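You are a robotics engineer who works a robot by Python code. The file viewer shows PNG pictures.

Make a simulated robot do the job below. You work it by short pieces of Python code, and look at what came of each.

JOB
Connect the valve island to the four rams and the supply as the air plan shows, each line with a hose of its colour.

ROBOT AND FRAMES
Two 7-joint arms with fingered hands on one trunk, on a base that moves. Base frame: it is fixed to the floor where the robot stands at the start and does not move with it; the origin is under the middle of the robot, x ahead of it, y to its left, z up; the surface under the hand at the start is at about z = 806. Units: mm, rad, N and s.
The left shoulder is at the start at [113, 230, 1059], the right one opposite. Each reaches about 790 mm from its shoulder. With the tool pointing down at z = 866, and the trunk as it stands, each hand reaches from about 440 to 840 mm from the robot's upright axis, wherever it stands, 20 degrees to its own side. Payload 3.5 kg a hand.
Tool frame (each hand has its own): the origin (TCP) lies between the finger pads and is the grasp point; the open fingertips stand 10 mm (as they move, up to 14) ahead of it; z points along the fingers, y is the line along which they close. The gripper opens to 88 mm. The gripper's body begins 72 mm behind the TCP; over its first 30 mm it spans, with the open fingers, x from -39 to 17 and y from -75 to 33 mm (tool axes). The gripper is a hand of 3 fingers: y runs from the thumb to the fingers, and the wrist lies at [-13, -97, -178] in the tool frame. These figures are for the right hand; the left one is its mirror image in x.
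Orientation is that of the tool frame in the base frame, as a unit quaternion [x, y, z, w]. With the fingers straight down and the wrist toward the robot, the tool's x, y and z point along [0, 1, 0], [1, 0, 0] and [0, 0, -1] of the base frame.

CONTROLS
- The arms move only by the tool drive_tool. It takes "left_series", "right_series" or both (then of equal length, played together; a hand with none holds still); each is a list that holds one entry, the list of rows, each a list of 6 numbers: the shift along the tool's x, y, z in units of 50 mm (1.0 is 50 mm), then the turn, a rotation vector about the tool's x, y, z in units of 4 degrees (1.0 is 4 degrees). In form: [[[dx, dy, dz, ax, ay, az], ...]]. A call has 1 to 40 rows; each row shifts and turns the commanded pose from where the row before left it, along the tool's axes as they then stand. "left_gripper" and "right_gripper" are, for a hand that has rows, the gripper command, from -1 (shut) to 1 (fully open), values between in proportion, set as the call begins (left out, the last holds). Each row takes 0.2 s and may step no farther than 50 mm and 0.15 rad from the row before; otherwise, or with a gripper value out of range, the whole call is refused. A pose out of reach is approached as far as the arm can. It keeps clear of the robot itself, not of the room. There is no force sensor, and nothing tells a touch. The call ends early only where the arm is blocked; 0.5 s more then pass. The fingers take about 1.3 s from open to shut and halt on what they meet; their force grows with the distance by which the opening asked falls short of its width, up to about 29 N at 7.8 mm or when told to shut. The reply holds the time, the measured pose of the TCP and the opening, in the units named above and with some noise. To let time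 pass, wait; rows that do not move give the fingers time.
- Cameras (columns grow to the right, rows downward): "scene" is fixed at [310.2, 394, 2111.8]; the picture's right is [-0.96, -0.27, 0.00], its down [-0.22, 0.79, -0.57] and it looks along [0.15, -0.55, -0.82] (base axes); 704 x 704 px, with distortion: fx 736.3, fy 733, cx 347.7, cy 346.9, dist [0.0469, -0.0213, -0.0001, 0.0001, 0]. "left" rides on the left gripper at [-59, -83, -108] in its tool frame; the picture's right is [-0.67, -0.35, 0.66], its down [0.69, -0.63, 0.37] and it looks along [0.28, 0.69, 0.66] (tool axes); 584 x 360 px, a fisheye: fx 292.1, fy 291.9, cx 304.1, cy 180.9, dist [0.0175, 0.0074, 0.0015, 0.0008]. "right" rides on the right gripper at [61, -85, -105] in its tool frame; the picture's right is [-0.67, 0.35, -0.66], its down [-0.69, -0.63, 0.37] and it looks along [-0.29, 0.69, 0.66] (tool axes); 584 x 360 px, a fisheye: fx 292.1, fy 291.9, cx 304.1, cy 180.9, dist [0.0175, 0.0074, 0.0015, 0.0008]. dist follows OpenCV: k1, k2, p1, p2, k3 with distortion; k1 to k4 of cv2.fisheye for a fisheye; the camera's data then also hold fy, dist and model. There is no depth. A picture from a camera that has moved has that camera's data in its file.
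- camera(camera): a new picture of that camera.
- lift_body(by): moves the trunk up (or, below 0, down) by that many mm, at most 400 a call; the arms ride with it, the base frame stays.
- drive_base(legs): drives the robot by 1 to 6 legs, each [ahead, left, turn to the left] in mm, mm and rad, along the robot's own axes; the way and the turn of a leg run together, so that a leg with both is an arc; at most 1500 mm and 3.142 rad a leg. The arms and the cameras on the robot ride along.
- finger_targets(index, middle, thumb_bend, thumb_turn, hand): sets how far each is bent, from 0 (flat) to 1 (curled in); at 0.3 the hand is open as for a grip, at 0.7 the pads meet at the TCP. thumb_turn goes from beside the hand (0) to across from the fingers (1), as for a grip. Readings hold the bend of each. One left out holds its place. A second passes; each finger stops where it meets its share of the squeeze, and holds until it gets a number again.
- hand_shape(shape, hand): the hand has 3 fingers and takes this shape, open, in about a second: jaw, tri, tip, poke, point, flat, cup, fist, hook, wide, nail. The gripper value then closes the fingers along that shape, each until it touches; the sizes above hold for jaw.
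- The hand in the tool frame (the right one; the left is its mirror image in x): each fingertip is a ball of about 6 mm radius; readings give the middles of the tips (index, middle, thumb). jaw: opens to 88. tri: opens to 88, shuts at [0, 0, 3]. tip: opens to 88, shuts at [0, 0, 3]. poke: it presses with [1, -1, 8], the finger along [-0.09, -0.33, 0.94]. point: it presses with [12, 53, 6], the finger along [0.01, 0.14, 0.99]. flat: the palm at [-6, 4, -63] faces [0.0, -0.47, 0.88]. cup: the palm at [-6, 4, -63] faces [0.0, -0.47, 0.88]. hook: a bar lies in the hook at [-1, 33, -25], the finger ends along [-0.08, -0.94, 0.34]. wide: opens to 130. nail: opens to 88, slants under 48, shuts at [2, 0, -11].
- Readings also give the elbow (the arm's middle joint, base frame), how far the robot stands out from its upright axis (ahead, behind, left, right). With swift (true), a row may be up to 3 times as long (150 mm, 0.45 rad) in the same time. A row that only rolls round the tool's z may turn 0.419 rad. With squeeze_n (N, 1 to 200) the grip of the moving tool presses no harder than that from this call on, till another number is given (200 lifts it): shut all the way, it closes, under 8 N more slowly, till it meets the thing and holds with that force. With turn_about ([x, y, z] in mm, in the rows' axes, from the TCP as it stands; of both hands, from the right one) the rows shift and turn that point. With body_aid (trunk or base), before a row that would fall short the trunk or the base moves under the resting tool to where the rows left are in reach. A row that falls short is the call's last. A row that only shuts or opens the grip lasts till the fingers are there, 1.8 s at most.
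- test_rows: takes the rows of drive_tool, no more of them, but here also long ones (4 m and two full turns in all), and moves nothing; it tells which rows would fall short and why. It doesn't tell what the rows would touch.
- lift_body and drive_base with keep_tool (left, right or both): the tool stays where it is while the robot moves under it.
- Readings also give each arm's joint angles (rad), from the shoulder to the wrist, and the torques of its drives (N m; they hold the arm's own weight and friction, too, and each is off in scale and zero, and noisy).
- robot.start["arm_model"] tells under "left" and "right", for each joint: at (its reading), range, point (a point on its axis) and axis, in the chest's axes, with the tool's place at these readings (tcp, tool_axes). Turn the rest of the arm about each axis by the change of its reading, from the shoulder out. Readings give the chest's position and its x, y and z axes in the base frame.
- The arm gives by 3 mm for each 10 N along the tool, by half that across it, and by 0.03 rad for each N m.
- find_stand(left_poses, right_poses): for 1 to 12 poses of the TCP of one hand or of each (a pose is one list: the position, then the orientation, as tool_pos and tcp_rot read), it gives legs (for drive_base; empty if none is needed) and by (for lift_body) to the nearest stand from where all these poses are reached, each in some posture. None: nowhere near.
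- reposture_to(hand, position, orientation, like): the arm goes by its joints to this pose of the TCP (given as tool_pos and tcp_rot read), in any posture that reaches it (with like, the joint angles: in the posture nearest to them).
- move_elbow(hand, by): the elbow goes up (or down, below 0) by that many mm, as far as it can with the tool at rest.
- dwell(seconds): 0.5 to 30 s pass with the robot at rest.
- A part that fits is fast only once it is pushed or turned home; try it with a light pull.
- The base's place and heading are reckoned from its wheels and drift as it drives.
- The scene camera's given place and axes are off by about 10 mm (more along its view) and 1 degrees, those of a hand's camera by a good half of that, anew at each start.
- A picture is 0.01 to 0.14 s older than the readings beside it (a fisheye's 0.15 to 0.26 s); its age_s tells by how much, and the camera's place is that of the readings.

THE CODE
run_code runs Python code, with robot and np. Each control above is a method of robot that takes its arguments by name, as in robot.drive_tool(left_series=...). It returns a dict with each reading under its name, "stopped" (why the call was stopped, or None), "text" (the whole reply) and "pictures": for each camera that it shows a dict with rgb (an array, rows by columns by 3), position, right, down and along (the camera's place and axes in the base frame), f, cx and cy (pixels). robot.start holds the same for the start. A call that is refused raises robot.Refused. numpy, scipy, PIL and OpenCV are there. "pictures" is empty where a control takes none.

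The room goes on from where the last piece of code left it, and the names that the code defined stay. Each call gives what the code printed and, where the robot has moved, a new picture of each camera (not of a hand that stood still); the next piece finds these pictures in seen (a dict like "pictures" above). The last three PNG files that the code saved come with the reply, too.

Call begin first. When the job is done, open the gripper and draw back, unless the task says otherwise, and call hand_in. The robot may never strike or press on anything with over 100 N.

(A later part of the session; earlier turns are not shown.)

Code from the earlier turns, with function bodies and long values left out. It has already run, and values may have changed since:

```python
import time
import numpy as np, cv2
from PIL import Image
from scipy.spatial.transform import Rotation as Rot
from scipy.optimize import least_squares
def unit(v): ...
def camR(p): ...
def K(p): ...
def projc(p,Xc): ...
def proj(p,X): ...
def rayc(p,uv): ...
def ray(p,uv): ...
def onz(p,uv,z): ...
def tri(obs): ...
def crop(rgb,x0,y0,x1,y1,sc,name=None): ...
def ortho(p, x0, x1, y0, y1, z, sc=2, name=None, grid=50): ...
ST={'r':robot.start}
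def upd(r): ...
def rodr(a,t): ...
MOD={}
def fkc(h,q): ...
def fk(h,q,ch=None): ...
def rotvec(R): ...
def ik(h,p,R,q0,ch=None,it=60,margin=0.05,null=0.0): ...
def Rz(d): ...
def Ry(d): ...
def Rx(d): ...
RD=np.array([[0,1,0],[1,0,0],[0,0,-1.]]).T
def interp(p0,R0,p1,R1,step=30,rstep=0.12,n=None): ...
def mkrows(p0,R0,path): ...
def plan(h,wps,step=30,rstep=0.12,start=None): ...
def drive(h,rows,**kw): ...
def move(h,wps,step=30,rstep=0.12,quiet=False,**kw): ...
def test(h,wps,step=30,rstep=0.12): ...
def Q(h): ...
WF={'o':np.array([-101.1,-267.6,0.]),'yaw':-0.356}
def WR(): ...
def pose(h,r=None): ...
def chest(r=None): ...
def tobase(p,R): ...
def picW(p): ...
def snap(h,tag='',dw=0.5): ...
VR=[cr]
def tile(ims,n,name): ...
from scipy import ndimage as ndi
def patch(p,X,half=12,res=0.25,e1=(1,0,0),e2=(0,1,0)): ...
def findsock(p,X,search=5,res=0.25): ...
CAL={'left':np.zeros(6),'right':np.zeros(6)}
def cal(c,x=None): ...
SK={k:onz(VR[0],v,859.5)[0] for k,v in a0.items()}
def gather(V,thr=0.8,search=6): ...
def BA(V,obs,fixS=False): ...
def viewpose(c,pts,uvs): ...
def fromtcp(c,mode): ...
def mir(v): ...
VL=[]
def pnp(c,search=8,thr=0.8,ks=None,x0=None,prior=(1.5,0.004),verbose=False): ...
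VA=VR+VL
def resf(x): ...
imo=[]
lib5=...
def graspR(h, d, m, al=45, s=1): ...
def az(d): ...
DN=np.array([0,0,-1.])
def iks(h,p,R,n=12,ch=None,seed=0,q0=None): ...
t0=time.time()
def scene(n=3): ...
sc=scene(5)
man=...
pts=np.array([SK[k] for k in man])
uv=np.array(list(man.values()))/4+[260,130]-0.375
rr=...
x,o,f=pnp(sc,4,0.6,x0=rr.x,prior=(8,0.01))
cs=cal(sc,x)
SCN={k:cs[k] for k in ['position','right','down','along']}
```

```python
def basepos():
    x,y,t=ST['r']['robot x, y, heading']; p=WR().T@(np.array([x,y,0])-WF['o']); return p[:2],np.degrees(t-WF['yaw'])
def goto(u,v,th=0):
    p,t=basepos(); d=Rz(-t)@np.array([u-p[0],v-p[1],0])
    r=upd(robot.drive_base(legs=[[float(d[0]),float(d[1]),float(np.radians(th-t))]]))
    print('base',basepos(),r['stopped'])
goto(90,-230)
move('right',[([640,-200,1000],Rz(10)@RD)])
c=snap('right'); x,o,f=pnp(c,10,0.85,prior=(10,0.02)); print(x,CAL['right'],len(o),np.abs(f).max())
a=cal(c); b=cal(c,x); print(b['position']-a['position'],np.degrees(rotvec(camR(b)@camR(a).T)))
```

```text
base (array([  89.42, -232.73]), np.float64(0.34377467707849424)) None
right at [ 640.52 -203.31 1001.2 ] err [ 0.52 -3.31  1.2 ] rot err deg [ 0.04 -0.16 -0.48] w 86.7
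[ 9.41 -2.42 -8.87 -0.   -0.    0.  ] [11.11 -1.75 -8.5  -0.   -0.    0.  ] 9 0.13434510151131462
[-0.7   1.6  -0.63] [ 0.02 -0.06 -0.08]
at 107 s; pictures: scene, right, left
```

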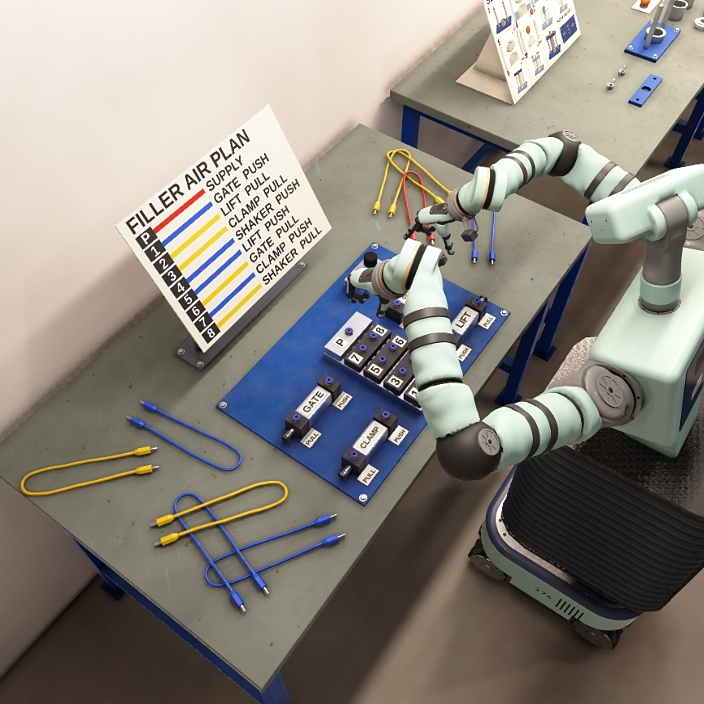

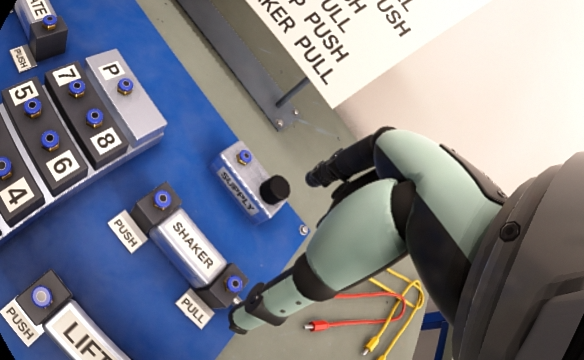

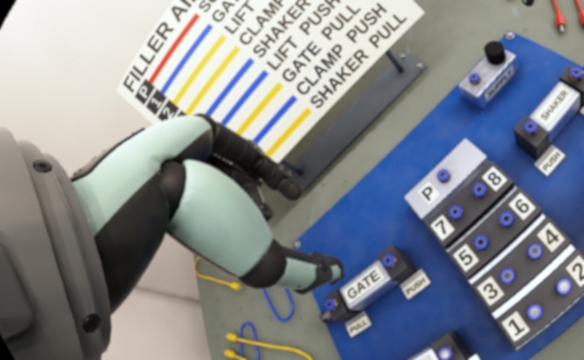

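```python
def reloc(h,search=10,c=None):
    c=c or snap(h); x,o,f=pnp(c,search,0.85,prior=(8,0.01))
    if len(o)<4: print('reloc: few',len(o)); return
    a=cal(c); b=cal(c,x); dyaw=rotvec(camR(b)@camR(a).T)[2]
    ctr=np.mean([SK[k] for k,_,_ in o],0)
    # true = T(believed); fit at the sockets' centre
    cb=a['position']+camR(a)@camR(b).T@(ctr-b['position'])   # where ctr is believed
    if len(o)<7: dyaw=0
    base_ctr=WR()@cb+WF['o']; WF['yaw']-=dyaw; o2=base_ctr-WR()@ctr; o2[2]=0; WF['o']=o2
    print('reloc',len(o),ctr-cb,np.degrees(dyaw),np.abs(f).max())
reloc('right',c=c)
Rg=graspR('right',az(133),DN)
wp=[([700,-400,930],Rz(20)@RD)]
print(test('right',wp+[([728,-393,880],Rg),([728,-393,815],Rg)]))
move('right',wp,grip=-0.3); c1=snap('right')
move('right',[([728,-393,865],Rg)]); c2=snap('right'); print(ST['r']['right_elbow'],Q('right'))
crop(c1['rgb'],0,0,584,360,2.5,'a.png');crop(c2['rgb'],150,120,400,330,5,'b.png');
```

```text
reloc 9 [-0.3   1.52 -0.5 ] -0.08418536620675947 0.13350172988384656
every row is in reach
right fingertips at the last pose, as now bent (base frame): [[491.0, -871.0, 813.0], [456.0, -923.0, 837.0], [400.0, -910.0, 813.0]]
right at [ 701.49 -399.75  929.3 ] err [ 1.49  0.25 -0.7 ] rot err deg [-0.1   0.05  0.31] w 30.1
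right at [ 728.99 -393.09  863.4 ] err [ 0.99 -0.09 -1.6 ] rot err deg [ 0.16 -0.14  0.19] w 30.1
[129.3, -986.3, 944.5] [ 1.27  0.75 -0.43  0.94  2.39 -1.77  0.33]
at 112 s; pictures: scene, right, a.png, b.png
```

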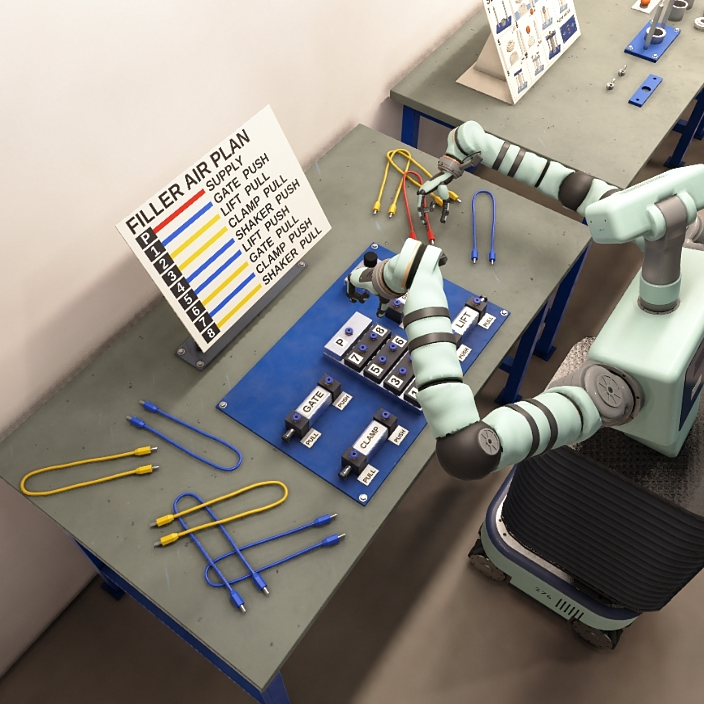

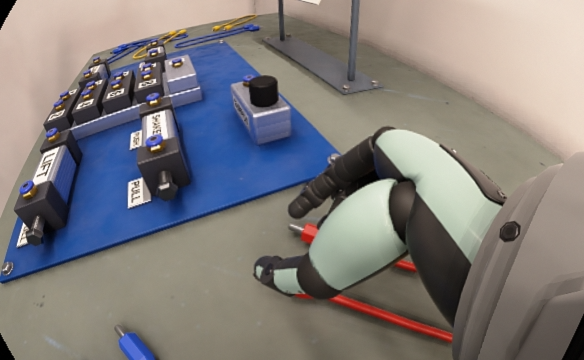

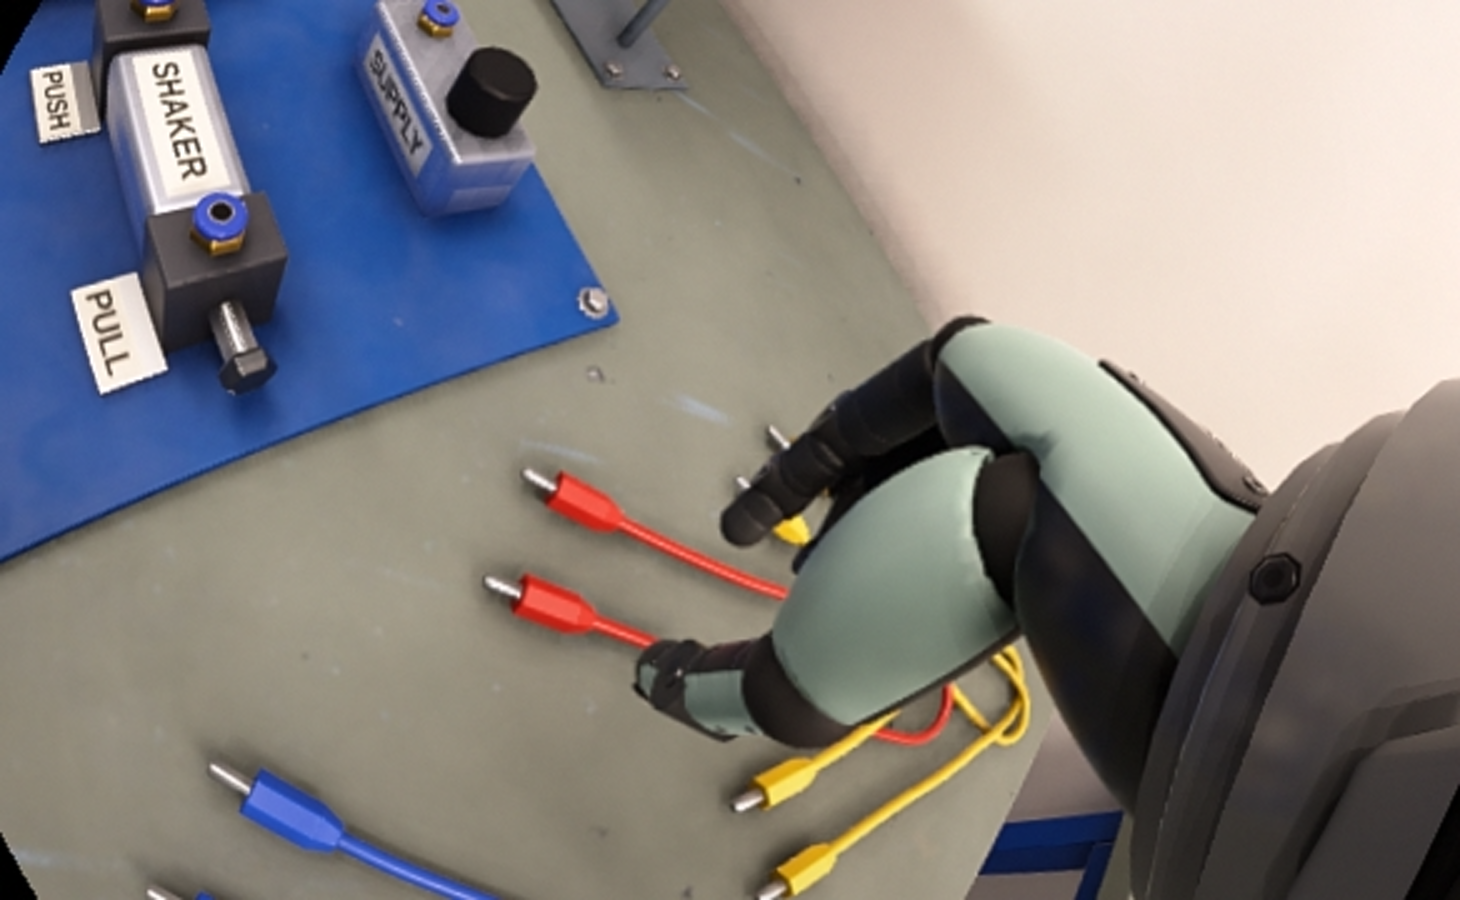

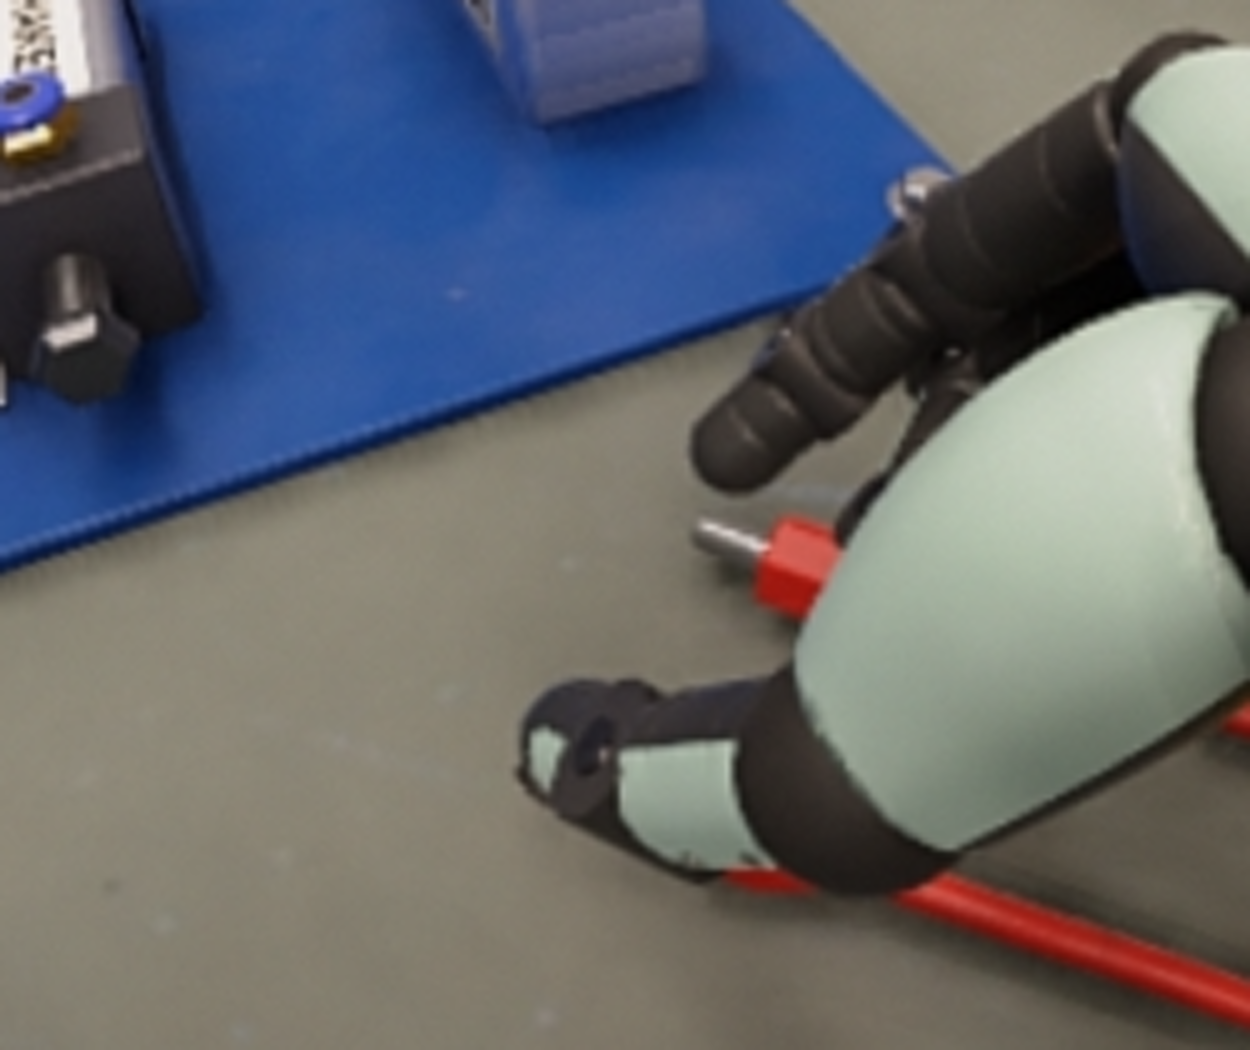

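```python
d=az(133)
move('right',[(np.array([728,-393,850])-55*d,Rg)]); c3=snap('right')
crop(c3['rgb'],120,170,320,320,7,'a.png');crop(c1['rgb'],170,160,290,280,8,'b.png');
```

```text
right at [ 763.32 -431.67  852.4 ] err [-2.19  1.55  2.4 ] rot err deg [ 0.33 -0.04 -0.45] w 30.1
at 114 s; pictures: scene, right, a.png, b.png
```

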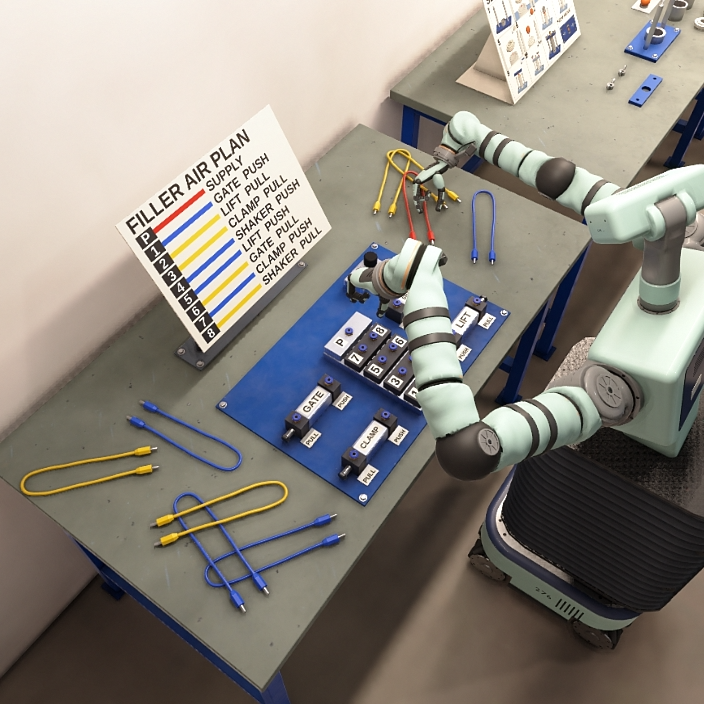

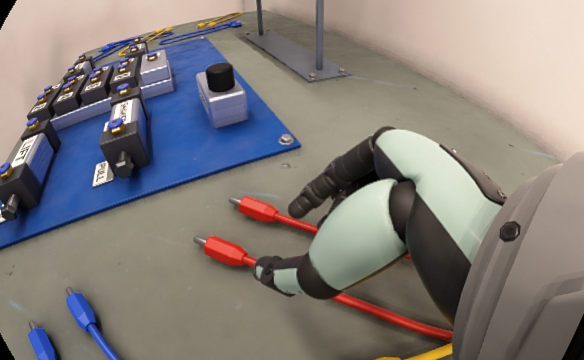

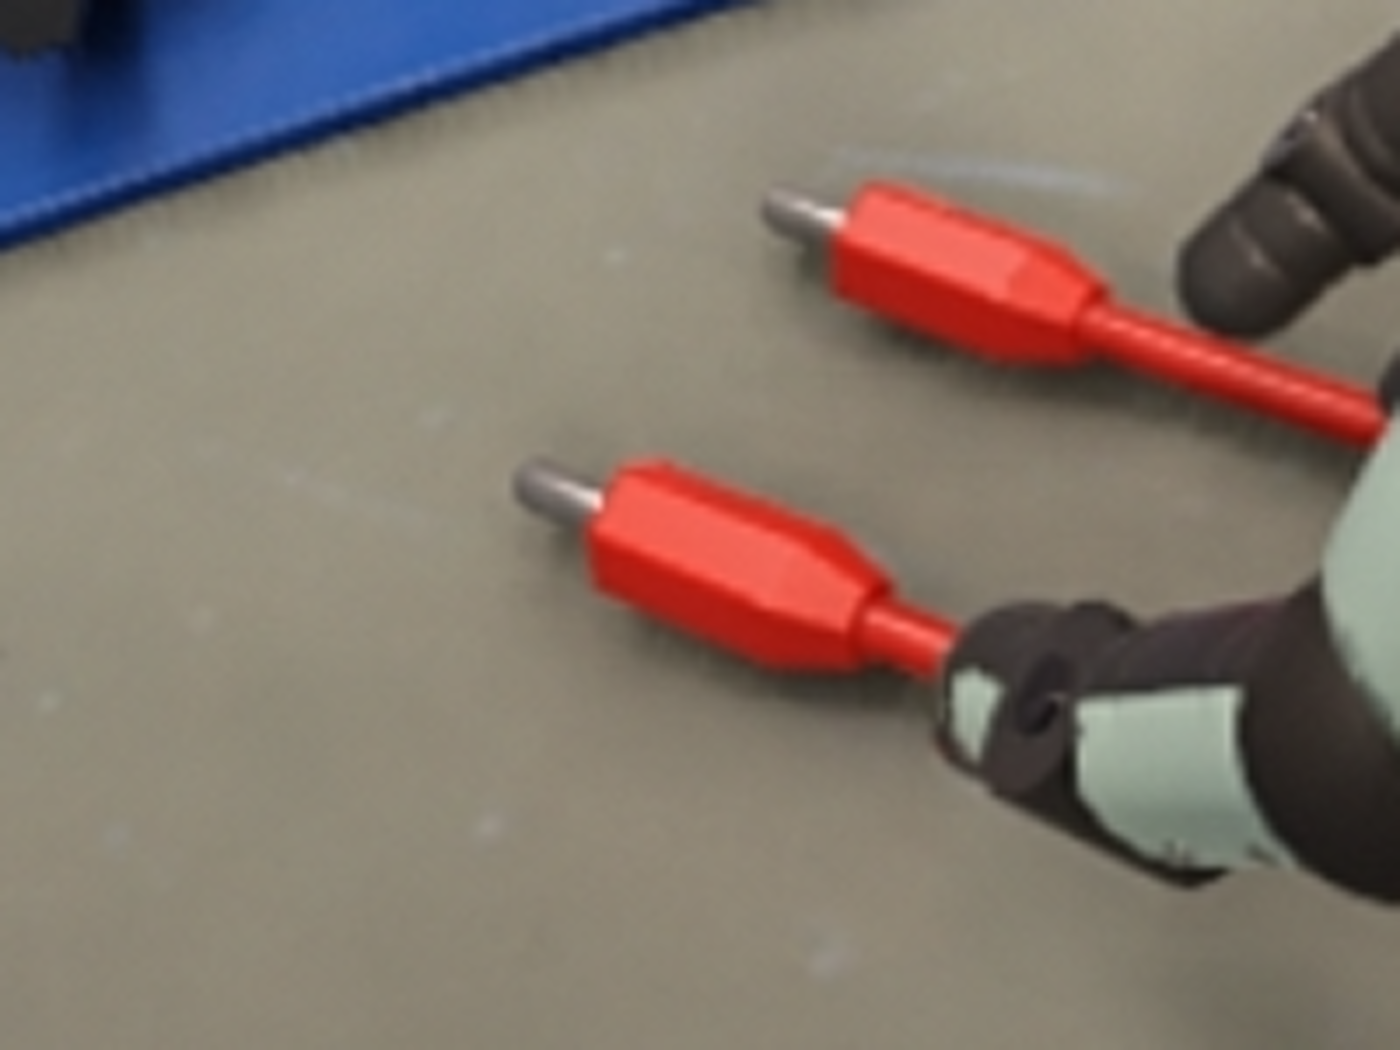

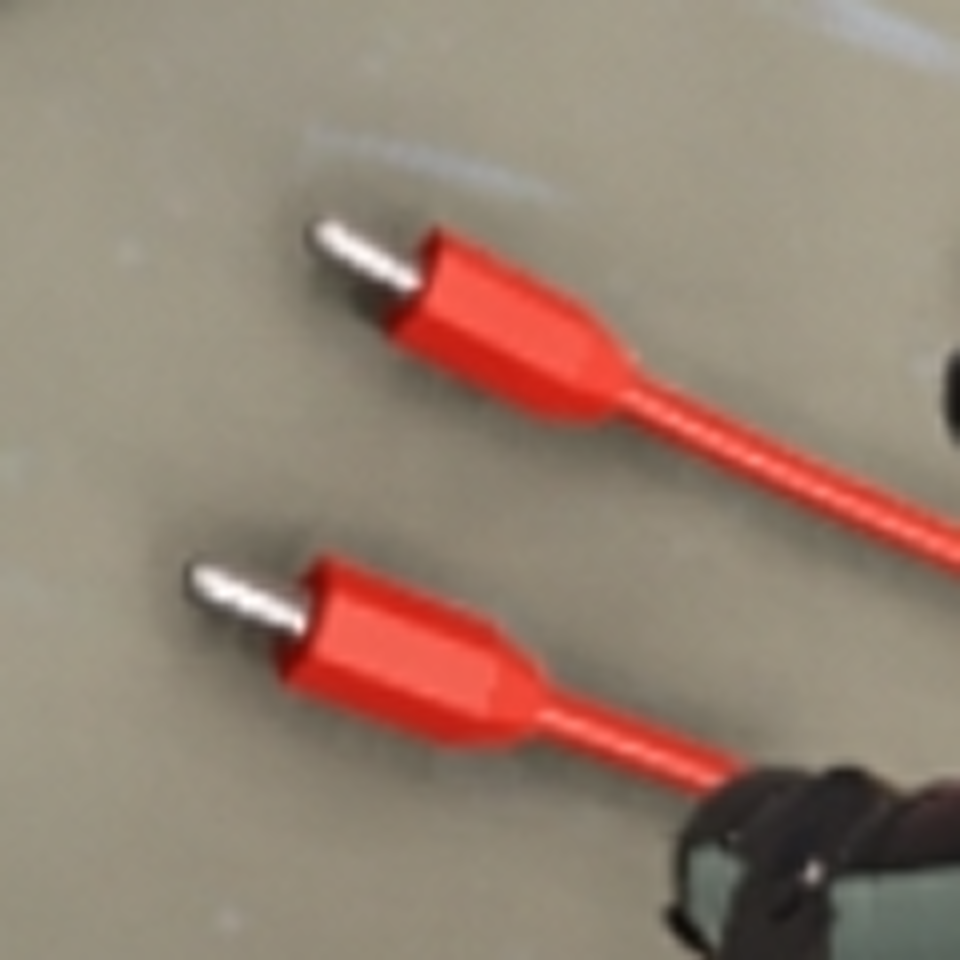

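```python
lib6=r'''
from scipy.spatial import ConvexHull
PG=dict(Lp=14.,rp=3.,Rh=8.,Lh=22.,Lt=9.,Rt=4.5)
def frame(d,ref=(0,0,1)):
    d=unit(d); ref=np.asarray(ref,float)
    if abs(d@ref)>0.95: ref=np.array([1.,0,0])
    e1=unit(np.cross(ref,d)); return np.array([e1,np.cross(d,e1),d]).T
def plugverts(G=None):
    G=G or PG
    a=np.arange(6)*np.pi/3; H=np.c_[np.cos(a),np.sin(a)]
    sl=np.r_[np.c_[H*G['Rh'],np.zeros(6)],np.c_[H*G['Rh'],np.full(6,-G['Lh'])],np.c_[H*G['Rt'],np.full(6,-G['Lh']-G['Lt'])]]
    a=np.arange(16)*np.pi/8; C=np.c_[np.cos(a),np.sin(a)]
    pin=np.r_[np.c_[C*G['rp'],np.zeros(16)],np.c_[C*G['rp'],np.full(16,G['Lp']-1.5)],np.c_[C*G['rp']*0.6,np.full(16,G['Lp'])]]
    return sl,pin
def objn(rgb,col):
    r,g,b=rgb[...,0],rgb[...,1],rgb[...,2]
    return {'r':r-0.5*g-0.5*b,'y':0.5*r+0.5*g-b,'b':b-0.5*r-0.5*g}[col]
def outline(c,S,R,G=None,ds=1.2):
    sl,pin=plugverts(G); V=np.r_[sl,pin]; uv=proj(c,V@R.T+S)
    hs=ConvexHull(uv[:18]).vertices; hp=ConvexHull(uv[18:]).vertices+18
    out=[]; poly=uv[hs].astype(np.float32)
    hose=proj(c,np.array([[0,0,-PG['Lh']-PG['Lt']],[0,0,-PG['Lh']-PG['Lt']-10]])@R.T+S); ax=proj(c,np.array([[0,0,0],[0,0,10]])@R.T+S)
    pp=uv[hp].astype(np.float32); scl=c['f']/np.linalg.norm(S-c['position'])
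    for kind,hh in [(0,hs),(1,hp)]:
        for i,j in zip(hh,np.roll(hh,-1)):
            e=uv[j]-uv[i]; L=np.linalg.norm(e)
            if L<0.3: continue
            n=np.array([e[1],-e[0]])/L; k=max(1,int(round(L/ds)))
            for t in (np.arange(k)+.5)/k:
                q=uv[i]+e*t
                if kind==1 and cv2.pointPolygonTest(poly,(float(q[0]),float(q[1])),True)>-1.5: continue
                if kind==0:
                    if cv2.pointPolygonTest(pp,(float(q[0]),float(q[1])),True)>-1.0: continue
                    if i>=12 and j>=12: continue
                out.append((kind,i,j,t,n[0],n[1],q[0],q[1],L/k/ds))
    return np.array(out)
def edges(c,S,R,col,w,G=None,balls=None,usepin=True):
    O=outline(c,S,R,G)
    if not usepin: O=O[O[:,0]==0]
    H,W=c['rgb'].shape[:2]
    O=O[(O[:,6]>4)&(O[:,6]<W-5)&(O[:,7]>4)&(O[:,7]<H-5)]
    if len(O)==0: return O,np.zeros((0,2)),np.zeros(0)
    ts=np.arange(-w-2,w+2.01,0.25)
    X=(O[:,6:7]+O[:,4:5]*ts).astype(np.float32); Y=(O[:,7:8]+O[:,5:6]*ts).astype(np.float32)
    P=cv2.remap(c['rgb'].astype(np.float32),X,Y,cv2.INTER_CUBIC,borderMode=cv2.BORDER_REPLICATE)
    Gd=ndi.gaussian_filter1d(P,2.5,axis=1,order=1)*4
    sc=np.where(O[:,:1]==0,np.maximum(-objn(Gd,col),0),np.linalg.norm(Gd,axis=2)/1.7)
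    s2=sc*np.exp(-0.5*(ts/(w*0.7))**2)*(np.abs(ts)<=w)
    k=np.argmax(s2,1); ar=np.arange(len(O))
    for _ in range(3):
        k=np.clip(k,1,len(ts)-2); k=k+(sc[ar,k+1]>sc[ar,k])-(sc[ar,k-1]>sc[ar,k])
    k=np.clip(k,1,len(ts)-2)
    a,b,cc=sc[ar,k-1],sc[ar,k],sc[ar,k+1]; dd=np.clip(0.5*(a-cc)/np.minimum(a-2*b+cc,-1e-6),-1,1)
    t=ts[k]+0.25*dd; wt=np.clip((b-4)/15,0,1)*np.sqrt(O[:,8])*np.where(O[:,0]==1,0.6,1)
    q=O[:,6:8]+O[:,4:6]*t[:,None]
    if balls is not None:
        for B,r in balls:
            if np.linalg.norm(B-c['position'])<np.linalg.norm(S-R[:,2]*10-c['position'])+3:
                u=proj(c,B)[0]; rr=r*c['f']/np.linalg.norm(B-c['position'])
                wt[np.linalg.norm(O[:,6:8]-u,axis=1)<rr+2]=0
    m=wt>0
    return O[m],q[m],wt[m]
def fitplug(cs,S,R,col,prior=None,ws=(8,5,3,2,1.5),G=None,freeG=False,balls=None,usepin=True):
    # prior: function(S,R)->residual vector
    S=np.array(S,float); G=dict(G or PG); gk=list(G)
    for w in ws:
        E=[edges(c,S,R,col,w,G,balls,usepin) for c in cs]
        def unp(x):
            g=dict(zip(gk,np.array([G[k] for k in gk])+x[6:])) if freeG else G
            return S+x[:3],R@Rot.from_rotvec(x[3:6]).as_matrix(),g
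        def res(x):
            s,r,g=unp(x); V=np.vstack(plugverts(g))@r.T+s; out=[]
            for c,(O,q,wt) in zip(cs,E):
                if len(O)==0: continue
                uv=proj(c,V); i=O[:,1].astype(int); j=O[:,2].astype(int)
                p=uv[i]+(uv[j]-uv[i])*O[:,3:4]
                e=((p-q)*O[:,4:6]).sum(1); fs=max(0.4,w*0.2)
                out.append(wt*np.sign(e)*np.sqrt(np.log1p((e/fs)**2))*fs/0.5)
            out.append(x[:3]/10); out.append(x[3:6]/0.3); out.append(x[6:]/3)
            if prior: out.append(np.atleast_1d(prior(s,r)))
            return np.concatenate(out)
        n=6+(len(gk) if freeG else 0)
        rr=least_squares(res,np.zeros(n),x_scale=np.r_[1,1,1,.05,.05,.1,np.ones(n-6)],diff_step=None,max_nfev=25)
        S,R,G=unp(rr.x)
    ne=sum(len(e[0]) for e in E)
    info=dict(n=[len(e[0]) for e in E],rms=float(np.sqrt(np.mean(rr.fun[:max(ne,1)]**2))*0.5),G=G,E=E)
    try: info['sd']=np.sqrt(np.diag(np.linalg.inv(rr.jac.T@rr.jac)))[:6]
    except Exception: pass
    return S,R,info
def drawplug(c,S,R,half=45,sc=6,G=None,marks=(),ctr=None):
    u=proj(c,S-R[:,2]*8)[0] if ctr is None else proj(c,ctr)[0]
    M=np.array([[sc,0,(half-u[0])*sc],[0,sc,(half-u[1])*sc]])
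    im=cv2.warpAffine(c['rgb'],M,(2*half*sc,2*half*sc),flags=cv2.INTER_CUBIC)
    T=lambda q:(int(round(q[0]*sc+M[0,2])),int(round(q[1]*sc+M[1,2])))
    for o in outline(c,S,R,G): cv2.circle(im,T(o[6:8]),1,(0,255,0),-1)
    for m in marks: cv2.drawMarker(im,T(proj(c,m)[0]),(255,0,255),0,9,1)
    return im
'''
open('lib6.py','w').write(lib6); exec(lib6)
A=cal(c1);B=cal(c3)
t1,e=tri([(A,np.array([190,578])/8+[170,160]-0.44),(B,np.array([518,478])/7+[120,170]-0.43)]);print(t1,e)
t2,e=tri([(A,np.array([545,712])/8+[170,160]-0.44),(B,np.array([868,625])/7+[120,170]-0.43)]);print(t2,e,np.linalg.norm(t1-t2))
d=unit(t1-t2); S,R,info=fitplug([A,B],t1-14*d,frame(d),'r',freeG=True,ws=(4,3,2,1.5,1.5))
print(S,R,info['G'],info['rms'],info['sd'])
tile([drawplug(A,S,R,G=info['G']),drawplug(B,S,R,G=info['G'])],2,'a.png')
S2,R2,info2=fitplug([A,B],S+40*az(43),frame(d),'r',freeG=True,ws=(8,5,3,2,1.5,1.5)); print(S2,R2,info2['G'],info2['rms'])
```

```text
[ 711.53 -373.32  808.03] [-0.29  0.51  0.27 -0.42]
[ 740.53 -407.7   809.64] [-0.45  0.82  0.34 -0.59] 45.004004615762874
[ 722.08 -382.77  804.97] [[-0.77  0.11 -0.63]
 [-0.61  0.18  0.77]
 [ 0.2   0.98 -0.07]] {'Lp': np.float64(12.145276366897065), 'rp': np.float64(1.3461702206172947), 'Rh': np.float64(8.817358859955071), 'Lh': np.float64(19.872557355476584), 'Lt': np.float64(10.908295407748868), 'Rt': np.float64(4.857116999274212)} 0.3450896115681745 [0.19 0.42 0.71 0.04 0.03 0.03]
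[ 756.59 -357.78  808.99] [[-0.74  0.19 -0.65]
 [-0.65  0.1   0.76]
 [ 0.2   0.98  0.05]] {'Lp': np.float64(17.513555984578915), 'rp': np.float64(0.002538759622080715), 'Rh': np.float64(7.294491440624764), 'Lh': np.float64(22.350432578458474), 'Lt': np.float64(10.747425639830277), 'Rt': np.float64(2.7409346092593885)} 0.3132287569876483
at 114 s; pictures: a.png
```

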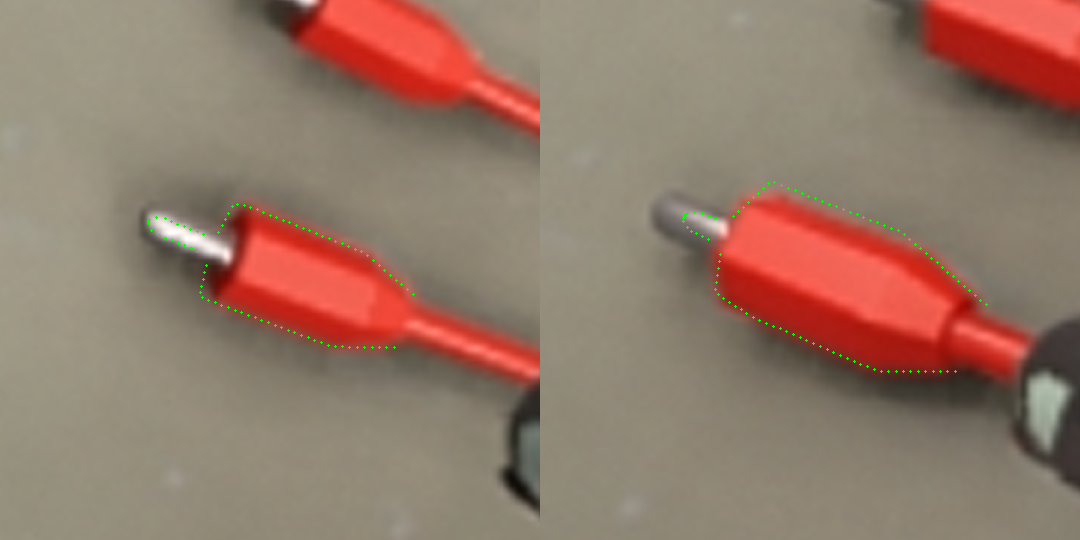

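```python
def sweep(ca,cb,X,half,zs,res=0.5):
    out=[]
    for z in zs:
        a,_,oa=patch(ca,[X[0],X[1],z],half,res); b,_,ob=patch(cb,[X[0],X[1],z],half,res)
        a=a.mean(2); b=b.mean(2); a=ndi.gaussian_filter(a,1.5)-ndi.gaussian_filter(a,10); b=ndi.gaussian_filter(b,1.5)-ndi.gaussian_filter(b,10)
        out.append((a*b).sum()/np.sqrt((a*a).sum()*(b*b).sum()) if oa.all() and ob.all() else -1)
    i=int(np.argmax(out)); return zs[i],round(float(out[i]),2)
CA=[cal(c,c['x']) for c in VA]
zs=np.arange(796,825,0.5)
for X in [(802,-321),(518,-332),(815,-290),(470,-287),(472,270),(828,267)]:
    res=[]
    for i in range(len(CA)):
        for j in range(i):
            va=unit(CA[i]['position']-[*X,806]); vb=unit(CA[j]['position']-[*X,806])
            if va@vb<0.95 and all(patch(c,[*X,806],10,5)[2].all() for c in (CA[i],CA[j])):
                z,s_=sweep(CA[i],CA[j],X,9,zs)
                if s_>0.75: res.append((float(z),s_))
    print(X,res)
for z0 in [811,813]:
  for cc in [A,B]:
    pr=lambda s,r:np.r_[(s[2]-z0)/0.05,r[2,2]/0.01,r[2,0]/0.02]
    S0=onz(cc,proj(cc,t1-14*d),z0)[0]
    S,R,info=fitplug([cc],S0,frame(d*[1,1,0]),'r',prior=pr,freeG=True,ws=(3,2,1.5,1.5),usepin=False); print(z0,S,R[:,2],{k:round(float(v),2) for k,v in info['G'].items()},info['rms'])
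tile([drawplug(B,S,R,G=info['G'],sc=10)],1,'a.png')
```

```text
(802, -321) [(800.5, 0.87), (802.5, 0.8), (801.0, 0.92), (801.0, 0.84), (796.0, 0.79)]
(518, -332) [(800.5, 0.98), (801.0, 0.89)]
(815, -290) [(810.0, 0.8), (808.0, 0.92), (806.0, 0.77), (804.5, 0.87), (807.0, 0.83), (806.5, 0.83), (803.5, 0.9), (803.0, 0.79), (806.5, 0.79)]
(470, -287) []
(472, 270) []
(828, 267) [(812.0, 0.77), (812.5, 0.79), (813.0, 0.86), (813.0, 0.86)]
811 [ 720.45 -383.77  811.  ] [-0.66  0.75  0.  ] {'Lp': 14.0, 'rp': 3.0, 'Rh': 8.0, 'Lh': 21.09, 'Lt': 8.97, 'Rt': 3.77} 0.15791596850958184
811 [ 721.74 -387.44  811.  ] [-0.65  0.76 -0.  ] {'Lp': 14.0, 'rp': 3.0, 'Rh': 8.19, 'Lh': 21.07, 'Lt': 8.55, 'Rt': 4.16} 0.21033363272683644
813 [ 719.47 -383.74  813.  ] [-0.66  0.75 -0.  ] {'Lp': 14.0, 'rp': 3.0, 'Rh': 7.94, 'Lh': 20.83, 'Lt': 8.96, 'Rt': 3.77} 0.16034805082803472
813 [ 721.85 -389.06  813.  ] [-0.65  0.76 -0.  ] {'Lp': 14.0, 'rp': 3.0, 'Rh': 8.08, 'Lh': 20.9, 'Lt': 8.52, 'Rt': 4.01} 0.21105927461458893
at 114 s; pictures: a.png
```

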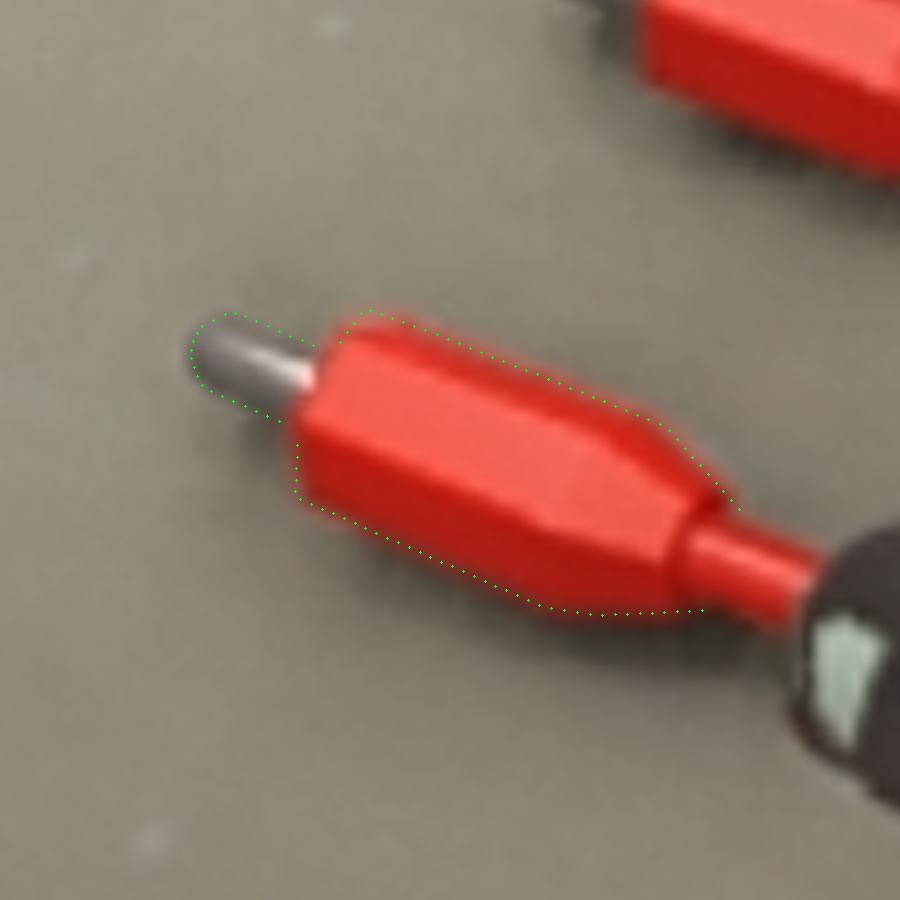

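```python
PG.update(Lp=14.2,rp=3.,Rh=8.2,Lh=21.3,Lt=8.9,Rt=4.0)
MT={}
for h,V in [('right',VR[:10]),('left',VL)]:
    T=[cal(c,c['x']) for c in V]
    a=np.array([camR(t).T@(t['position']-c['position']) for c,t in zip(V,T)])
    b=np.array([c['tR'].T@(t['position']-c['tp']) for c,t in zip(V,T)])
    bw=np.array([t['position']-c['tp']-c['tR']@b.mean(0) for c,t in zip(V,T)])
    aw=np.array([t['position']-cal(c)['position'] for c,t in zip(V,T)])
    print(h,'cam sd',a.std(0),'tcp',b.mean(0),b.std(0)); print(np.c_[aw,bw])
    Rm=Rot.from_matrix([c['tR'].T@camR(t) for c,t in zip(V,T)]).mean().as_matrix()
    MT[h]=(b.mean(0),Rm)
def toolfromcam(cc):
    t,Rm=MT[cc['h']]; R=camR(cc)@Rm.T; return cc['position']-R@t,R
def toolcam(c):
    t,Rm=MT[c['h']]; q=dict(c); q['position']=t.copy(); q['right'],q['down'],q['along']=Rm.T; return q
ims=[]
for c in [c3,snap('left')]:
    tc=toolcam(c); im=cv2.resize(c['rgb'],None,fx=6,fy=6,interpolation=cv2.INTER_CUBIC)
    for t in c['tips']:
        u=(proj(tc,t)[0]+0.417)*6; cv2.circle(im,(int(u[0]),int(u[1])),int(6*6*292/np.linalg.norm(t-tc['position'])),(255,0,0),1)
    ims.append(im[160*6:310*6,230*6:370*6]); print(c['tips'])
tile(ims,2,'a.png')
```

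```text
right cam sd [0.47 0.61 0.72] tcp [  57.57  -85.21 -118.49] [0.67 0.58 0.74]
[[-0.71 -0.63 -0.5   0.06  0.26  0.15]
 [-0.98 -0.55 -0.11 -0.71 -0.28 -0.16]
 [-1.17 -0.16  1.05 -0.3  -1.31  0.95]
 [ 0.31  0.59 -0.34  0.64  1.05 -0.36]
 [-0.37  0.21 -0.19  0.67 -1.08 -0.47]
 [ 0.75  0.01 -0.53  0.15  0.42  0.12]
 [ 0.68 -1.49  0.12 -0.05  0.43  0.56]
 [-0.4   0.1  -0.34 -0.75  0.64  0.79]
 [ 0.71  0.48  0.21 -0.29  1.16 -1.39]
 [-0.07  0.61  0.53 -0.09 -0.77  0.18]]
left cam sd [0.51 0.77 0.25] tcp [ -59.33  -90.81 -107.97] [0.77 0.5  0.72]
[[ 0.02 -0.3  -0.4   0.47  0.62 -1.  ]
 [ 0.43  0.12  0.33  0.24 -0.42  1.37]
 [-0.    2.    0.09 -0.16 -1.4  -0.37]
 [-0.41 -0.06  0.02 -0.99 -0.09  0.43]
 [ 1.13 -0.35  0.4  -0.59  1.33 -0.42]
 [ 0.   -0.81  0.44 -0.63  0.42 -0.06]
 [ 0.17 -0.4  -0.67 -0.22  0.46  0.76]
 [ 0.12 -0.09 -0.01  0.36 -0.37  0.14]
 [-0.13  0.61 -0.03 -0.1  -1.12 -0.18]]
[[ -0.1  21.2   4.6]
 [ -7.6  -3.  -39.7]
 [  0.4 -21.9   2.1]]
[[  0.3  27.5   3.3]
 [  8.3  -3.1 -38.6]
 [  0.  -29.2   2.9]]
at 114 s; pictures: scene, a.png
```

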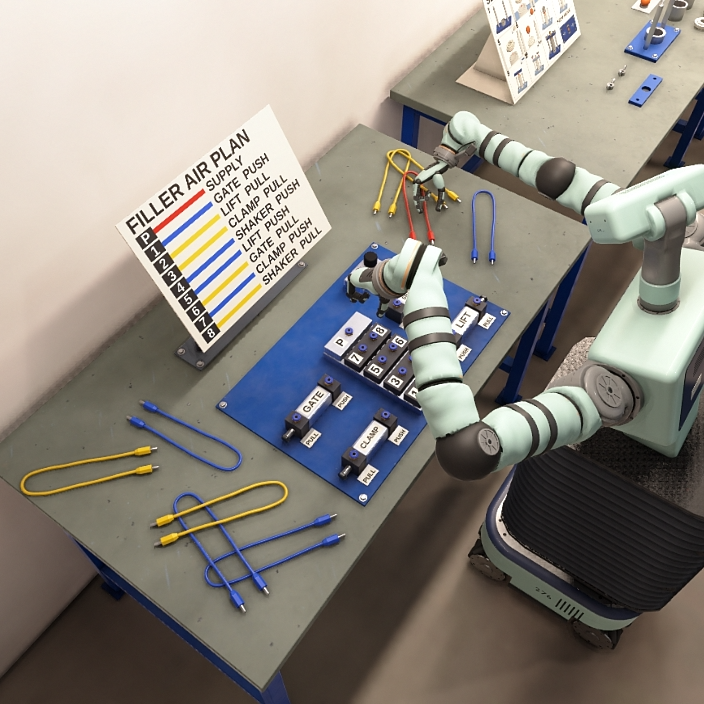

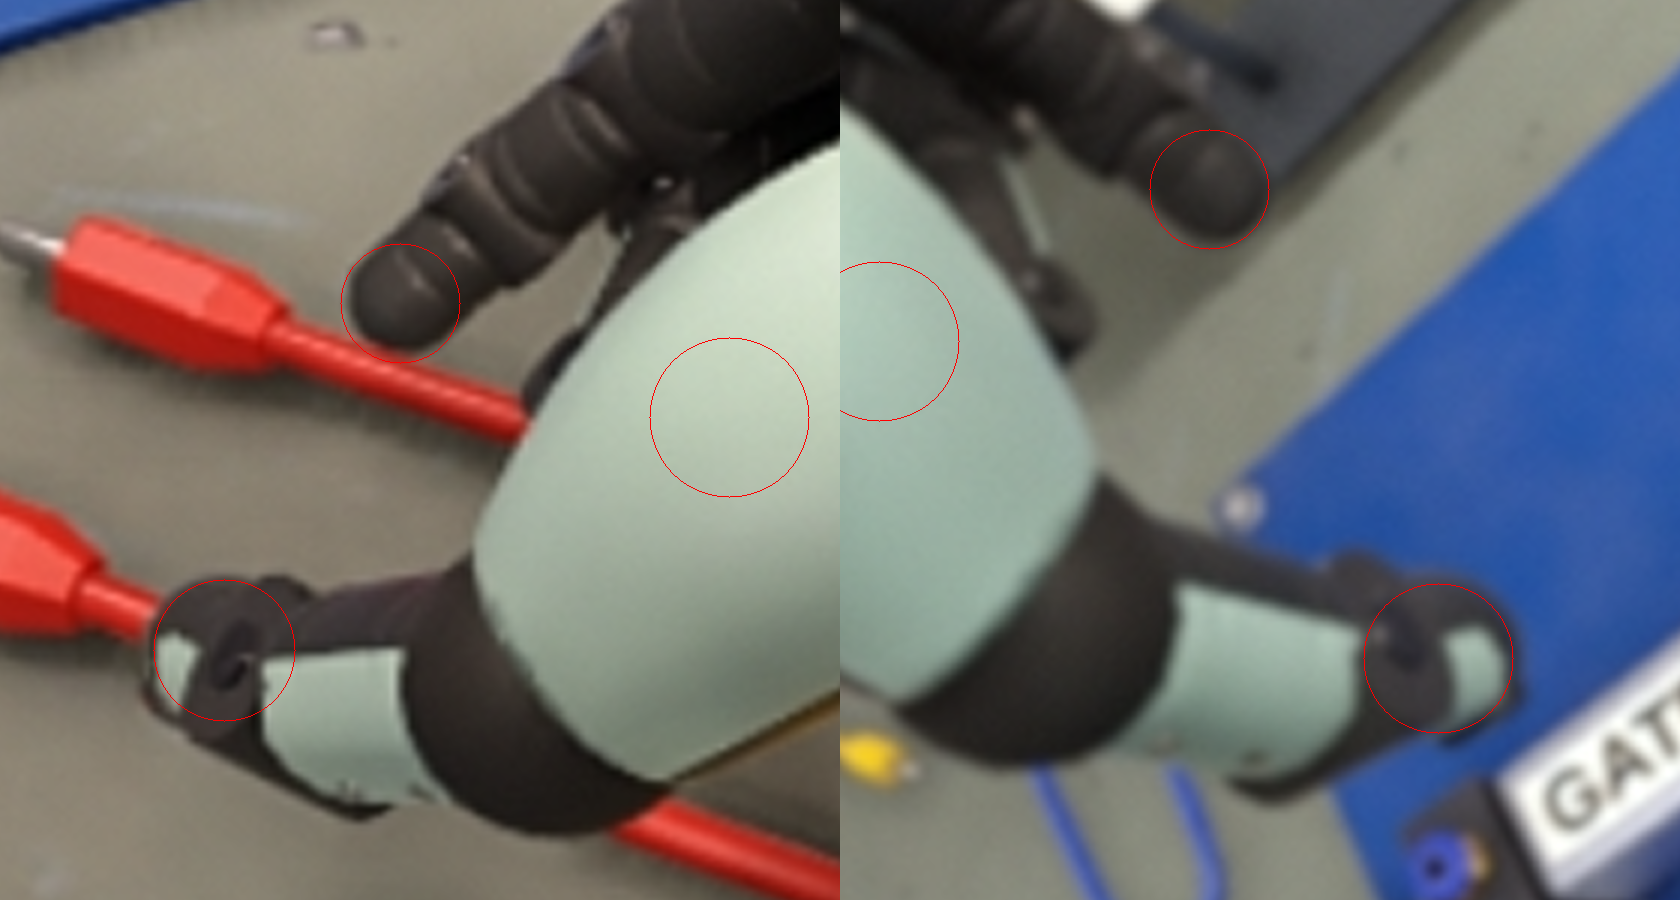

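```python
lib7=r'''
ZT=801.0
def fuse(c):
    a=cal(c); t,Rm=MT[c['h']]; R=camR(a)@Rm.T
    a['position']=0.5*(a['position']+c['tp']+R@t); return a
def look(h,dw=0.5):
    c=snap(h,dw=dw); a=fuse(c); a['fp'],a['fR']=toolfromcam(a); a['raw']=c; return a
def tipballs(a): return [(a['fR']@t+a['fp'],7.5) for t in a['tips'][[0,2]]]
def lying(a,S0,d0,col,z=None,ws=(8,5,3,2,1.5),tilt=0.03,zsd=0.05):
    z=ZT+7.1 if z is None else z
    pr=lambda s,r:np.r_[(s[2]-z)/zsd,r[2,2]/tilt,r[2,0]/0.1]
    return fitplug([a],[S0[0],S0[1],z],frame([d0[0],d0[1],0]),col,prior=pr,ws=ws,usepin=False,balls=tipballs(a) if 'fR' in a else None)
def rel(h,dp,R=None,step=10,**kw):
    p,R0=pose(h); return move(h,[(p+np.asarray(dp,float),R)],step=step,**kw)
def goto_f(h,a,p,R,step=10,**kw):
    # move so that the fused pose (a) becomes p,R
    p0,R0=pose(h); return move(h,[(p0+p-a['fp'],R@a['fR'].T@R0)],step=step,**kw)
PIN=np.array([0,0,3.])
'''
open('lib7.py','w').write(lib7); exec(lib7)
a=look('right')
S,R,info=lying(a,[721.6,-385],az(131),'r'); print(S,R[:,2],info['rms'],a['fp'])
d=unit(R[:,2]*[1,1,0]); Rg=graspR('right',d,DN); G=S-12*d; pg=G-Rg@PIN
move('right',[(pg+[0,0,35],Rg),(pg+[0,0,10],Rg)],step=15)
a=look('right'); print(a['fp']-pg)
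S,R,info=lying(a,S,d,'r',ws=(4,3,2)); print(S,R[:,2],info['rms'],info['n'])
Image.fromarray(drawplug(a,S,R,half=60,sc=8)).save('a.png')
```

```text
[ 721.72 -384.46  808.1 ] [-0.65  0.76 -0.  ] 0.23150554753592184 [ 764.04 -432.2   851.89]
right at [ 726.55 -396.02  820.5 ] err [-4.36 -0.84  0.28] rot err deg [-0.12  0.25  0.08] w 30.1
[-3.52 -0.22  9.12]
[ 721.16 -384.19  808.1 ] [-0.68  0.74  0.  ] 0.33649642460176066 [88]
at 117 s; pictures: scene, right, a.png
```

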